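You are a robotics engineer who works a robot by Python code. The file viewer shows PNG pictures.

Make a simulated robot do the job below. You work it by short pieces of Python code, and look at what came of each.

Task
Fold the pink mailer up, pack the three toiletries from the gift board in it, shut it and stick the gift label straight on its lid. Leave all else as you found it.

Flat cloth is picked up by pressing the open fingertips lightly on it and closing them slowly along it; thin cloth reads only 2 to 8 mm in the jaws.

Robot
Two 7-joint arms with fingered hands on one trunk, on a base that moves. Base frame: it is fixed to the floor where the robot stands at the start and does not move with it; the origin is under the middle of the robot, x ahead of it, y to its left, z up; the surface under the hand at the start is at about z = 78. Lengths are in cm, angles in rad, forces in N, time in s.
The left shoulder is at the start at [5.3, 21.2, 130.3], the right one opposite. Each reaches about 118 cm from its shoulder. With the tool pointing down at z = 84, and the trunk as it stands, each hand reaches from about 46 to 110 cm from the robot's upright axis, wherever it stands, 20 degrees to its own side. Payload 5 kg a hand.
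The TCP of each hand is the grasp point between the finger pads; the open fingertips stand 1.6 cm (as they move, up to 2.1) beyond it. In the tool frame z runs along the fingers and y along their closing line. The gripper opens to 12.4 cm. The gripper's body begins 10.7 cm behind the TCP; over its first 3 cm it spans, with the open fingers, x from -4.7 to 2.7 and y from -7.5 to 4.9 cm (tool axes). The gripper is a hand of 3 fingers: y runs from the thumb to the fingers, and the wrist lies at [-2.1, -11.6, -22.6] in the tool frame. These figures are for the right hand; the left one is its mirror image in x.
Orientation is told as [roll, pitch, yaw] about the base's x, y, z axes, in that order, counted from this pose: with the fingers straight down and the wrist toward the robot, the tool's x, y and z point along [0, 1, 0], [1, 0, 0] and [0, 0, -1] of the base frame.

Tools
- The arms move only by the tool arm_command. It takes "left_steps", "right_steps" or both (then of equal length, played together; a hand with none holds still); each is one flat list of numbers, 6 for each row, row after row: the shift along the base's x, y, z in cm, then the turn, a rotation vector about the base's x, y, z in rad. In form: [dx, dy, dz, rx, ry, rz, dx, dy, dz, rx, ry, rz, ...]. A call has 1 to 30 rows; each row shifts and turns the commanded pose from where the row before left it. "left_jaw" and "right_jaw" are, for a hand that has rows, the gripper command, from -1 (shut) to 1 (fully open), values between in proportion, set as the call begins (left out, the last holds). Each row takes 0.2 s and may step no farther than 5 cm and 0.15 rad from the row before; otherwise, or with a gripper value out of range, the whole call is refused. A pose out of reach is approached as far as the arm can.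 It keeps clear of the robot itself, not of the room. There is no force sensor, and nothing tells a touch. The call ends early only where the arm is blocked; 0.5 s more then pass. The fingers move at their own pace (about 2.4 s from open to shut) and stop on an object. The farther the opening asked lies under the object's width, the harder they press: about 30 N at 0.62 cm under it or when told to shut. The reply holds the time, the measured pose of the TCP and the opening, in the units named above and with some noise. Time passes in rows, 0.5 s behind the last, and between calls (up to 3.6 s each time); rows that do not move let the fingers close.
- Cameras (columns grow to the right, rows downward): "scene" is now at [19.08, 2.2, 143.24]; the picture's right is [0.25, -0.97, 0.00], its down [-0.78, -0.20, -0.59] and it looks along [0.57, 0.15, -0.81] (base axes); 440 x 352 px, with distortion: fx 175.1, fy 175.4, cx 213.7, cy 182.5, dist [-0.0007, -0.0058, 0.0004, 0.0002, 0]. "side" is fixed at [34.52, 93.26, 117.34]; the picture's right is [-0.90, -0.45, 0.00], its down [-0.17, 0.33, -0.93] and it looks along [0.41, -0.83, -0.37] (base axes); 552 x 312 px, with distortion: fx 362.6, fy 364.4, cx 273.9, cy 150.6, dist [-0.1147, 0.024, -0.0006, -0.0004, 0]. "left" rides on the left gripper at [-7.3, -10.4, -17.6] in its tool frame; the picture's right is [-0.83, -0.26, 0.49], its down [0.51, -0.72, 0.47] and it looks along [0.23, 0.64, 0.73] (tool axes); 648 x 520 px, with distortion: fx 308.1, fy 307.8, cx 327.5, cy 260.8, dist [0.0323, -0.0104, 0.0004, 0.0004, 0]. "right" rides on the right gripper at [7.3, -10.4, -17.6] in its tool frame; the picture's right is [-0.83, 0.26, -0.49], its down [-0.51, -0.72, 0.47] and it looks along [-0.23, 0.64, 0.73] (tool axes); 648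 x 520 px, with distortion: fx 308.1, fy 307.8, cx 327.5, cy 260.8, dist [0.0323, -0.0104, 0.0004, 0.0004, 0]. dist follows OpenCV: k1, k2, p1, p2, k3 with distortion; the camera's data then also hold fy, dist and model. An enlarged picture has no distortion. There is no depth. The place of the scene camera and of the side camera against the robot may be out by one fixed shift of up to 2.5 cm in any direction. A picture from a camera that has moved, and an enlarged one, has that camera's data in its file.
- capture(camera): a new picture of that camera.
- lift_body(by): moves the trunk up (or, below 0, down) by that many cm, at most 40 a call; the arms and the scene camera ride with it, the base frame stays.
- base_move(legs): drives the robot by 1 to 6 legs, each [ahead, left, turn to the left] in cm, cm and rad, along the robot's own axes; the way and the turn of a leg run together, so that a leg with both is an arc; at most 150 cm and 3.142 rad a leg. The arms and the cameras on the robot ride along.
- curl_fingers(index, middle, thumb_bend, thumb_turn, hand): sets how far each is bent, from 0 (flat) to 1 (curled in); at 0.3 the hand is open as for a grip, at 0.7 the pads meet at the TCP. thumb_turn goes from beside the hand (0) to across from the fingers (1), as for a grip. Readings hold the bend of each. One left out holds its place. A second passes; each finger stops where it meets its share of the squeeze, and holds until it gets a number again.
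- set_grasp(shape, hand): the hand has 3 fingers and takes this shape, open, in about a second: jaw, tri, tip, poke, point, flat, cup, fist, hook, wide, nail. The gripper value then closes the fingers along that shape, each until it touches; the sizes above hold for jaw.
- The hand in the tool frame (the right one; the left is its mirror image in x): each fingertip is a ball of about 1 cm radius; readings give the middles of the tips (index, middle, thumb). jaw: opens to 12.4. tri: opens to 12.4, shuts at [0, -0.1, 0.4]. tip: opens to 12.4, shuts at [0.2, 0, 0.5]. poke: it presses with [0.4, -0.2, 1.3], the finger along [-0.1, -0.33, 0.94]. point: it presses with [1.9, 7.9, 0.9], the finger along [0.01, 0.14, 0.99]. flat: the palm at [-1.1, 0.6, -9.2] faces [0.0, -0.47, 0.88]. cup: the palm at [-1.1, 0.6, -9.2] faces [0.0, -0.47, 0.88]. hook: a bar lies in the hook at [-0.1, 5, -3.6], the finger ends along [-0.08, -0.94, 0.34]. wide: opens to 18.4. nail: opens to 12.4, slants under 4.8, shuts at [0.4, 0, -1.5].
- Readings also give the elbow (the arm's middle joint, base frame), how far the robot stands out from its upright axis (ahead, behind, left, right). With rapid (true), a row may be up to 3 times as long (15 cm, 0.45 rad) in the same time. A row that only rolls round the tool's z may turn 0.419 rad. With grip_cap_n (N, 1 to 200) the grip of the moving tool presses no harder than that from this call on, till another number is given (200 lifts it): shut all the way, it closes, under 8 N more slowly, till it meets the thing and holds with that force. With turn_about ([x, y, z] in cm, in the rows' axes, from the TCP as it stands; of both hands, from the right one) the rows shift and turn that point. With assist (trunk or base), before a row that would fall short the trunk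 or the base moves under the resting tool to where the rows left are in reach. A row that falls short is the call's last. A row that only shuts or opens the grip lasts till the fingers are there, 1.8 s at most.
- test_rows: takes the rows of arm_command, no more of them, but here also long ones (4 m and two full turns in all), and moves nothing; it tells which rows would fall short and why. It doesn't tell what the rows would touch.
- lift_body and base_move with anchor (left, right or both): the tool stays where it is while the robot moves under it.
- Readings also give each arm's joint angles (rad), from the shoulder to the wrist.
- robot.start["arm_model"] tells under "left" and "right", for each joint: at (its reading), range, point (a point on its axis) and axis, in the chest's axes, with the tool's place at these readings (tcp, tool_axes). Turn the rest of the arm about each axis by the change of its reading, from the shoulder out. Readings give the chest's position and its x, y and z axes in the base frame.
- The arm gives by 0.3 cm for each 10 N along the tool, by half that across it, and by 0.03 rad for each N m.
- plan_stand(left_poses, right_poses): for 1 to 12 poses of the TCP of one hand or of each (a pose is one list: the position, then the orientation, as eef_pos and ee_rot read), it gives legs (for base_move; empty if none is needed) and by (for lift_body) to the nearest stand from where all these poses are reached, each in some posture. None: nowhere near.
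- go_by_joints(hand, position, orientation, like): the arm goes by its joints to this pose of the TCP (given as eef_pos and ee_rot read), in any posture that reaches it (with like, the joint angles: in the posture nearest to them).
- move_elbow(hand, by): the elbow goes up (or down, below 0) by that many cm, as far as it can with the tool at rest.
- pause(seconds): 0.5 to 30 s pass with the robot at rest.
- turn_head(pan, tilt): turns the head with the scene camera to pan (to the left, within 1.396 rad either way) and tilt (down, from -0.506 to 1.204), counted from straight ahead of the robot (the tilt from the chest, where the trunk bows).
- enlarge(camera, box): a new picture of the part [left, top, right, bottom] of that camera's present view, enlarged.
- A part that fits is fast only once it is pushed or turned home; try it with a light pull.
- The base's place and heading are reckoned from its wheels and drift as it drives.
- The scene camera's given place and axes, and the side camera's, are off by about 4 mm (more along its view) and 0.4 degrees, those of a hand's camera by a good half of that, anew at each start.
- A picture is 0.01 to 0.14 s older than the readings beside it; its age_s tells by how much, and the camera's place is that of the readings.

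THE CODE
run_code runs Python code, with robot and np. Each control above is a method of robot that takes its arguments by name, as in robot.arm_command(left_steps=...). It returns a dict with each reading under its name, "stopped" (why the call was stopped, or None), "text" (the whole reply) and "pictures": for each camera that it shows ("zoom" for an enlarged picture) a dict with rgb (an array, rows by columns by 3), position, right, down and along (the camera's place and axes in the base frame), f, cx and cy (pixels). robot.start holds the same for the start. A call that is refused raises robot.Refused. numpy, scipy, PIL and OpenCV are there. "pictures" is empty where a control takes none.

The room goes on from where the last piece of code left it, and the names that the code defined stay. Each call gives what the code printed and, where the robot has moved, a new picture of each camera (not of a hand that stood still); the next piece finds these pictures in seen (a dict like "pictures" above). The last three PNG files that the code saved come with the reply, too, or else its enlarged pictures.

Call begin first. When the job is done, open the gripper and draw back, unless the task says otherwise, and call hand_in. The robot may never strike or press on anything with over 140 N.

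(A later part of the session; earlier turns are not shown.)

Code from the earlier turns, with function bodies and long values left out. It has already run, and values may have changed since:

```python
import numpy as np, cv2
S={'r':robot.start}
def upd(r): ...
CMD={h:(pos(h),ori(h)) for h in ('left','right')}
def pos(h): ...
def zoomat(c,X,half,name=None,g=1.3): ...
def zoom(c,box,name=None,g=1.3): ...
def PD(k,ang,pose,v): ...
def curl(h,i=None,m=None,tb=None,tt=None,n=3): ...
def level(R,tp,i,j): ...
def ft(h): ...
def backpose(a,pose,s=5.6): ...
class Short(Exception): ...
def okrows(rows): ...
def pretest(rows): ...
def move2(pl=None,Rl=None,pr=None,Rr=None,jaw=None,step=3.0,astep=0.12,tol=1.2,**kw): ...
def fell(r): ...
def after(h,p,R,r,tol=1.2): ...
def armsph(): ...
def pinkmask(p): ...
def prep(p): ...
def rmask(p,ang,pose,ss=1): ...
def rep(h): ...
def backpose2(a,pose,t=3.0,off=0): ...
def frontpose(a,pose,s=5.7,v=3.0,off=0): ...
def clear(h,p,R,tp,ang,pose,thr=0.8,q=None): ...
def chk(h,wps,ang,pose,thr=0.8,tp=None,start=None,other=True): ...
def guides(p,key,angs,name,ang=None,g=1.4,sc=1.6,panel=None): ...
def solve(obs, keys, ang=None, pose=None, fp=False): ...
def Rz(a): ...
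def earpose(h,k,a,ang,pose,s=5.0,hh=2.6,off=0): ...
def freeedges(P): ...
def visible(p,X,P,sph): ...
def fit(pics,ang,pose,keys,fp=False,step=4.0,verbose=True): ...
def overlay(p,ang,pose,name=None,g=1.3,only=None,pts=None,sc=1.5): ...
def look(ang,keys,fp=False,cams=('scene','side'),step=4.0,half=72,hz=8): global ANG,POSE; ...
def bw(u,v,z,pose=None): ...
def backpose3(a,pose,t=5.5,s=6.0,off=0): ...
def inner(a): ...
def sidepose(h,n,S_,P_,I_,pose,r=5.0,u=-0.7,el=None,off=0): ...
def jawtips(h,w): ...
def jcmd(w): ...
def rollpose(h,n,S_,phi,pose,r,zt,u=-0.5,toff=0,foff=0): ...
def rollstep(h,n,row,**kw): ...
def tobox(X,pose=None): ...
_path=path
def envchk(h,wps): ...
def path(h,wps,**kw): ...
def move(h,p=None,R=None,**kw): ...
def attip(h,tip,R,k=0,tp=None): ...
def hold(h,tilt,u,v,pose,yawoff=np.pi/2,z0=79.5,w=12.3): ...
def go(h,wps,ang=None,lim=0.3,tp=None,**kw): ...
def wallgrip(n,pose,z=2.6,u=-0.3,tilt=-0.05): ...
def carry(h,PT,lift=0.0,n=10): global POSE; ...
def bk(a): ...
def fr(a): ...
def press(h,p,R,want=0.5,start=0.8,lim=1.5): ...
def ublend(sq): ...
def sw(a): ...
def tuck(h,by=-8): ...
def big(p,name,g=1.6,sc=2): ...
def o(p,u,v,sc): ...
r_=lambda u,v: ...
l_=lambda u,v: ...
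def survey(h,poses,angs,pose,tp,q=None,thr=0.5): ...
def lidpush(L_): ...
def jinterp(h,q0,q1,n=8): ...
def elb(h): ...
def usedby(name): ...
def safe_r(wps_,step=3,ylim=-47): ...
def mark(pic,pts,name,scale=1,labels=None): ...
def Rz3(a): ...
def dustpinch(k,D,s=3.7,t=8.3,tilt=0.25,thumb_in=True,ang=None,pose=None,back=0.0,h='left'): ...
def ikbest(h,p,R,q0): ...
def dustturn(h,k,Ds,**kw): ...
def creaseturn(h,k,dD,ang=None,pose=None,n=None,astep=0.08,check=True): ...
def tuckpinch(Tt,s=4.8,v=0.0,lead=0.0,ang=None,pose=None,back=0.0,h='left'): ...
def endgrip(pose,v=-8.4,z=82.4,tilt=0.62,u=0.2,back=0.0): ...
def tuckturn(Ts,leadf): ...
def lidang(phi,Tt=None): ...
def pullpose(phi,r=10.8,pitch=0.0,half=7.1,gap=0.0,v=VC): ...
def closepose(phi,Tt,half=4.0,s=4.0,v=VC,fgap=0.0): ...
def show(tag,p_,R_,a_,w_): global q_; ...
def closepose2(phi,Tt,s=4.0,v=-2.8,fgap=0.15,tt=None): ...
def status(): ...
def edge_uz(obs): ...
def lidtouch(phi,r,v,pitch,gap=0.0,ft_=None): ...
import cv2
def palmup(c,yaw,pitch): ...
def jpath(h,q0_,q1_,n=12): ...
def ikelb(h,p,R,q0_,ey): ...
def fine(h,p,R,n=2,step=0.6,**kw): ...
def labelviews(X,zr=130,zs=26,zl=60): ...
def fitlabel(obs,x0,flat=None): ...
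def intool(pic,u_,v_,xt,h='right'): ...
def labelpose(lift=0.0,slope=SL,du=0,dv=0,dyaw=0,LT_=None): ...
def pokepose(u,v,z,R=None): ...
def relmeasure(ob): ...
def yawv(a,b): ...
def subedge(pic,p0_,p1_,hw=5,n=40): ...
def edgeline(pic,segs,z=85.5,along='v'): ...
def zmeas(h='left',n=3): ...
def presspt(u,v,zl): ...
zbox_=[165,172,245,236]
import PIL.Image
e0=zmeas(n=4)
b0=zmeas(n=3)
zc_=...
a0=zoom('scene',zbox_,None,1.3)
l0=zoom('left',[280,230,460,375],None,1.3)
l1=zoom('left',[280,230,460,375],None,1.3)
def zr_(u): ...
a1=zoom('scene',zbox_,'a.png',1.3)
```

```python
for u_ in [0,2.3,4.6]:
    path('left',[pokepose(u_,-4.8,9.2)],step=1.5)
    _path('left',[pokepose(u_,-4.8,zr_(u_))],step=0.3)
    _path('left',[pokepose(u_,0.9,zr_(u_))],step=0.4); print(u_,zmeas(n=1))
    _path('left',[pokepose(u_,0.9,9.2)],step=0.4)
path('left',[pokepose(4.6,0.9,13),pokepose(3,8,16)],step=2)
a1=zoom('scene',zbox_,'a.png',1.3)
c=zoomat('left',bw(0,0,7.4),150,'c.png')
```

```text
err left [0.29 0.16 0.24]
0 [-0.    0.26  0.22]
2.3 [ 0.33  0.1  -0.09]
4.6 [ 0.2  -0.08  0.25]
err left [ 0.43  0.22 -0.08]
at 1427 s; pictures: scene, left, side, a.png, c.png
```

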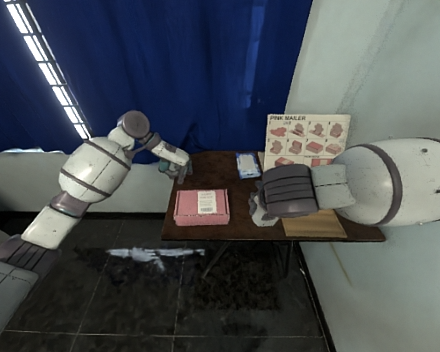

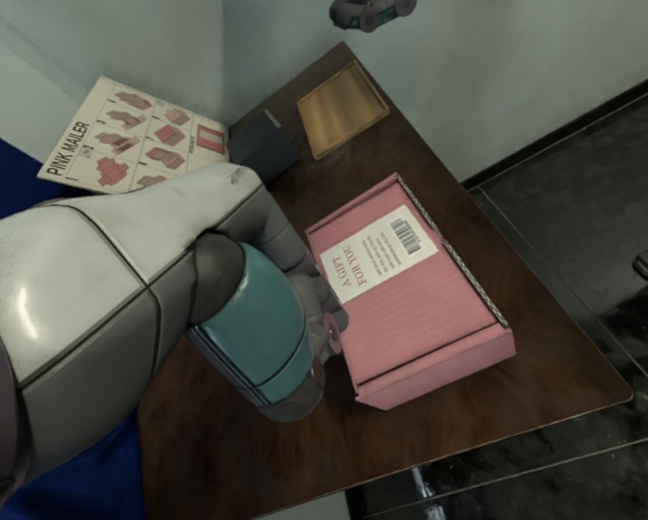

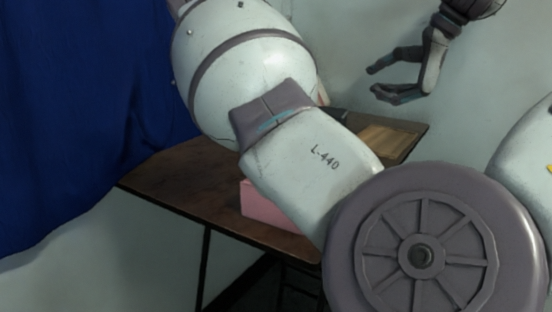

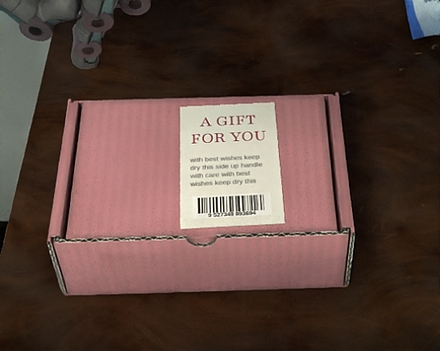

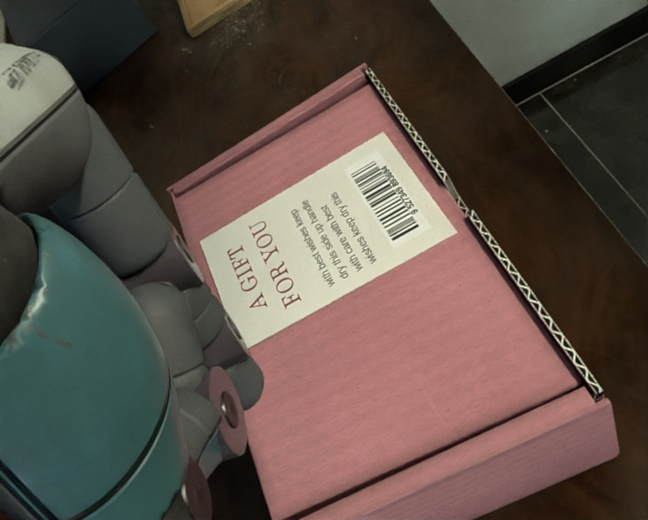

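```python
pl_,Rl_=CMD['left']
path('left',[(pl_+np.array([-2,4,10]),Rl_),(np.array([62,24,110.]),Rl_)],step=2.5)
print(elb('left'),pos('left'))
upd(robot.set_grasp(shape='jaw',hand='left'))
upd(robot.set_grasp(shape='jaw',hand='right'))
upd(robot.pause(seconds=2))
print(S['r']['left_gripper_width'],S['r']['right_gripper_width'],pos('right'),elb('right'))
a=zoomat('side',bw(0,0,4),55,'a.png')
b=zoomat('left',bw(0,0,7),120,'b.png')
```

```text
[ 31.67  54.6  108.58] [ 62.32  24.02 109.79]
11.62 11.66 [ 57.13 -12.94 100.77] [ 38.25 -55.69 127.07]
at 1435 s; pictures: scene, right, left, side, a.png, b.png
```

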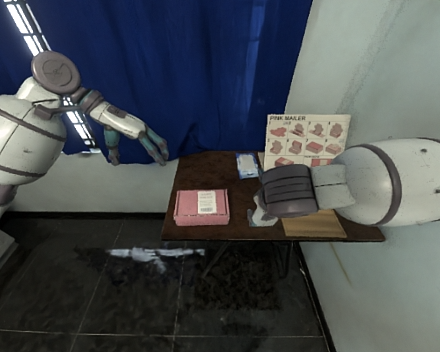

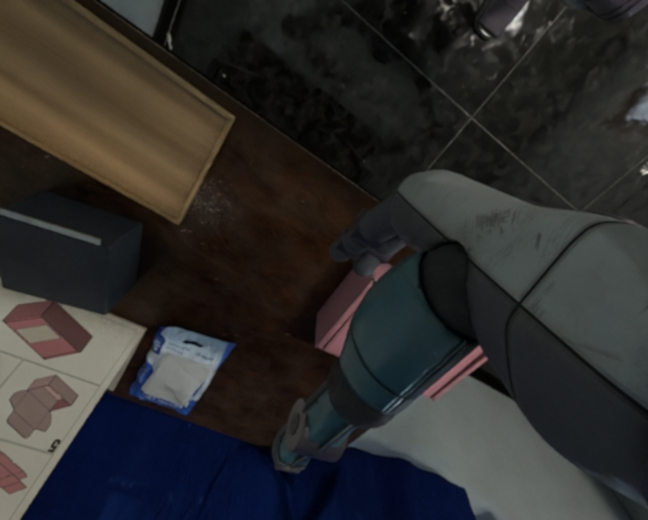

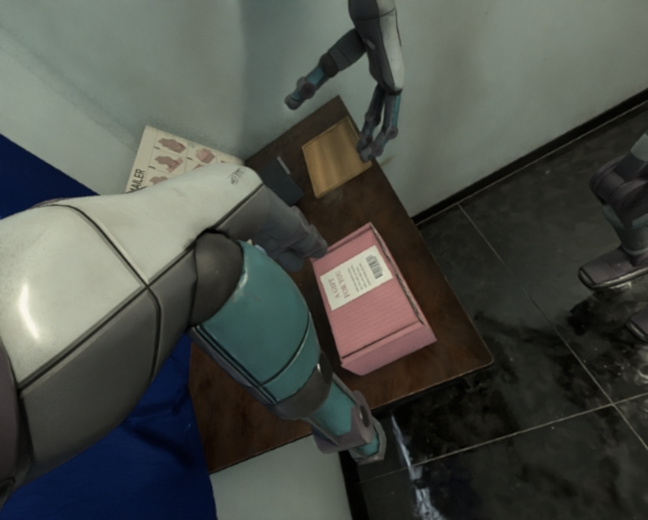

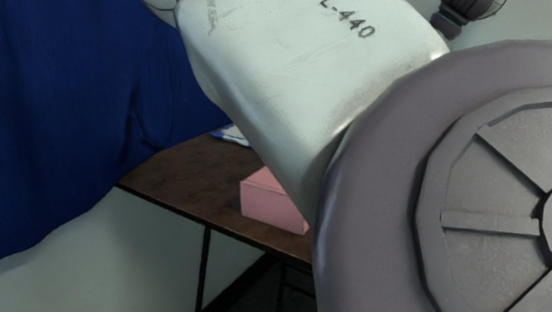

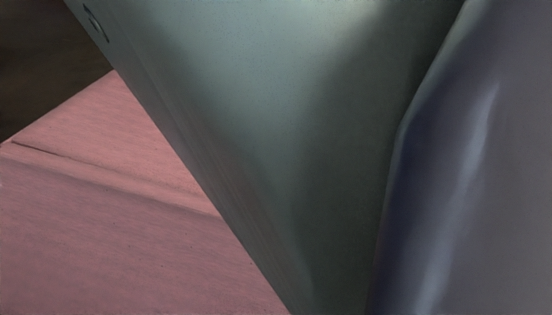

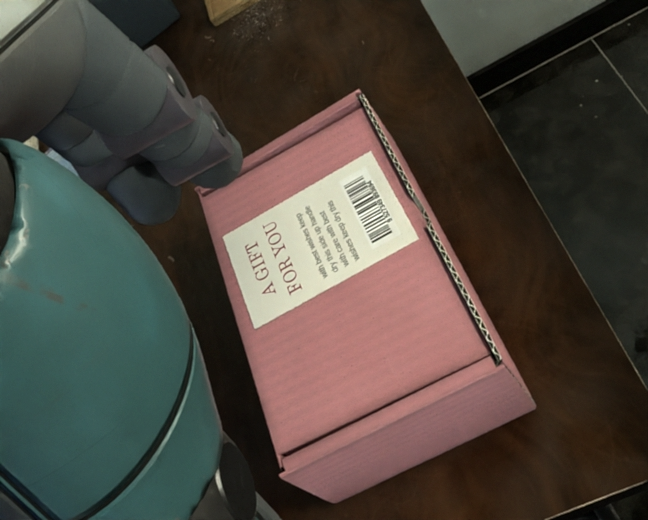

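```python
p_,R_=CMD['right']
path('right',[(p_+np.array([0,4,9]),R_)],step=2); print(pos('right'),elb('right'))
upd(robot.pause(seconds=10))
a=zoom('scene',[160,105,390,289],'a.png',1.2)
b=zoom('scene',zbox_,'b.png',1.3)
PIL.Image.fromarray(cv2.resize(robot.start['pictures']['scene']['rgb'],None,fx=2,fy=2,interpolation=cv2.INTER_CUBIC)).save('c.png')
```

```text
[ 57.11  -9.08 109.81] [ 41.32 -52.25 131.99]
at 1449 s; pictures: scene, right, side, a.png, b.png, c.png
```

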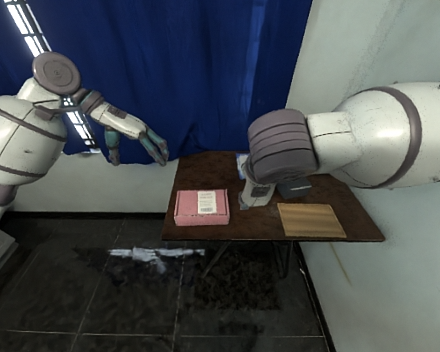

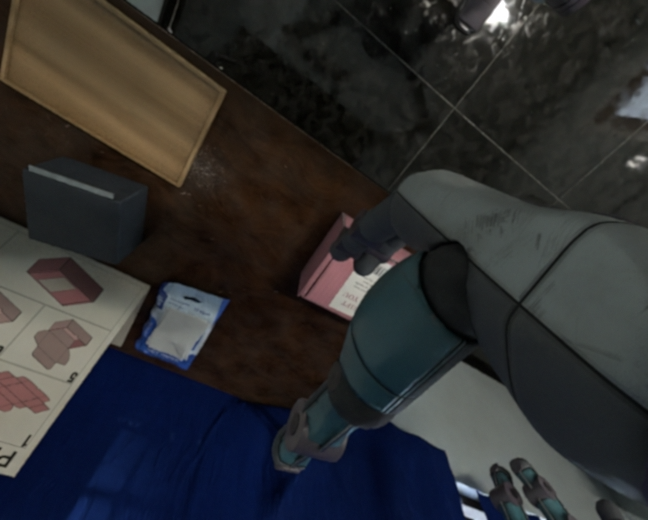

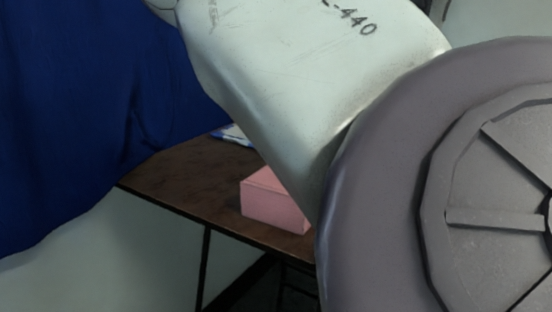

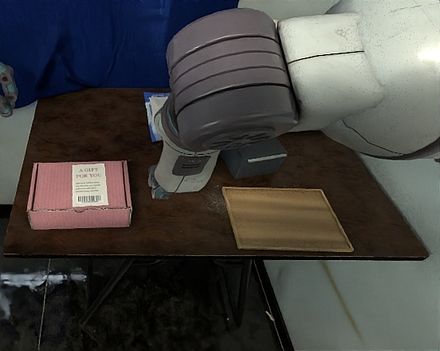

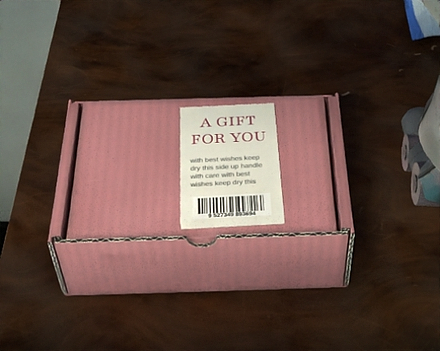

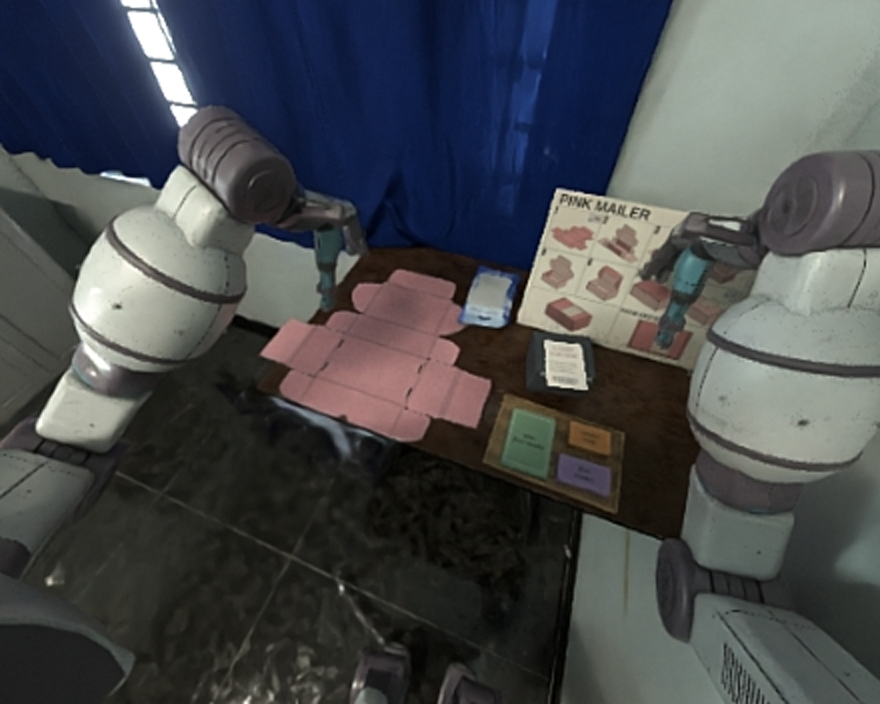

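Request:
hand_in()

```text
Handed in.
```

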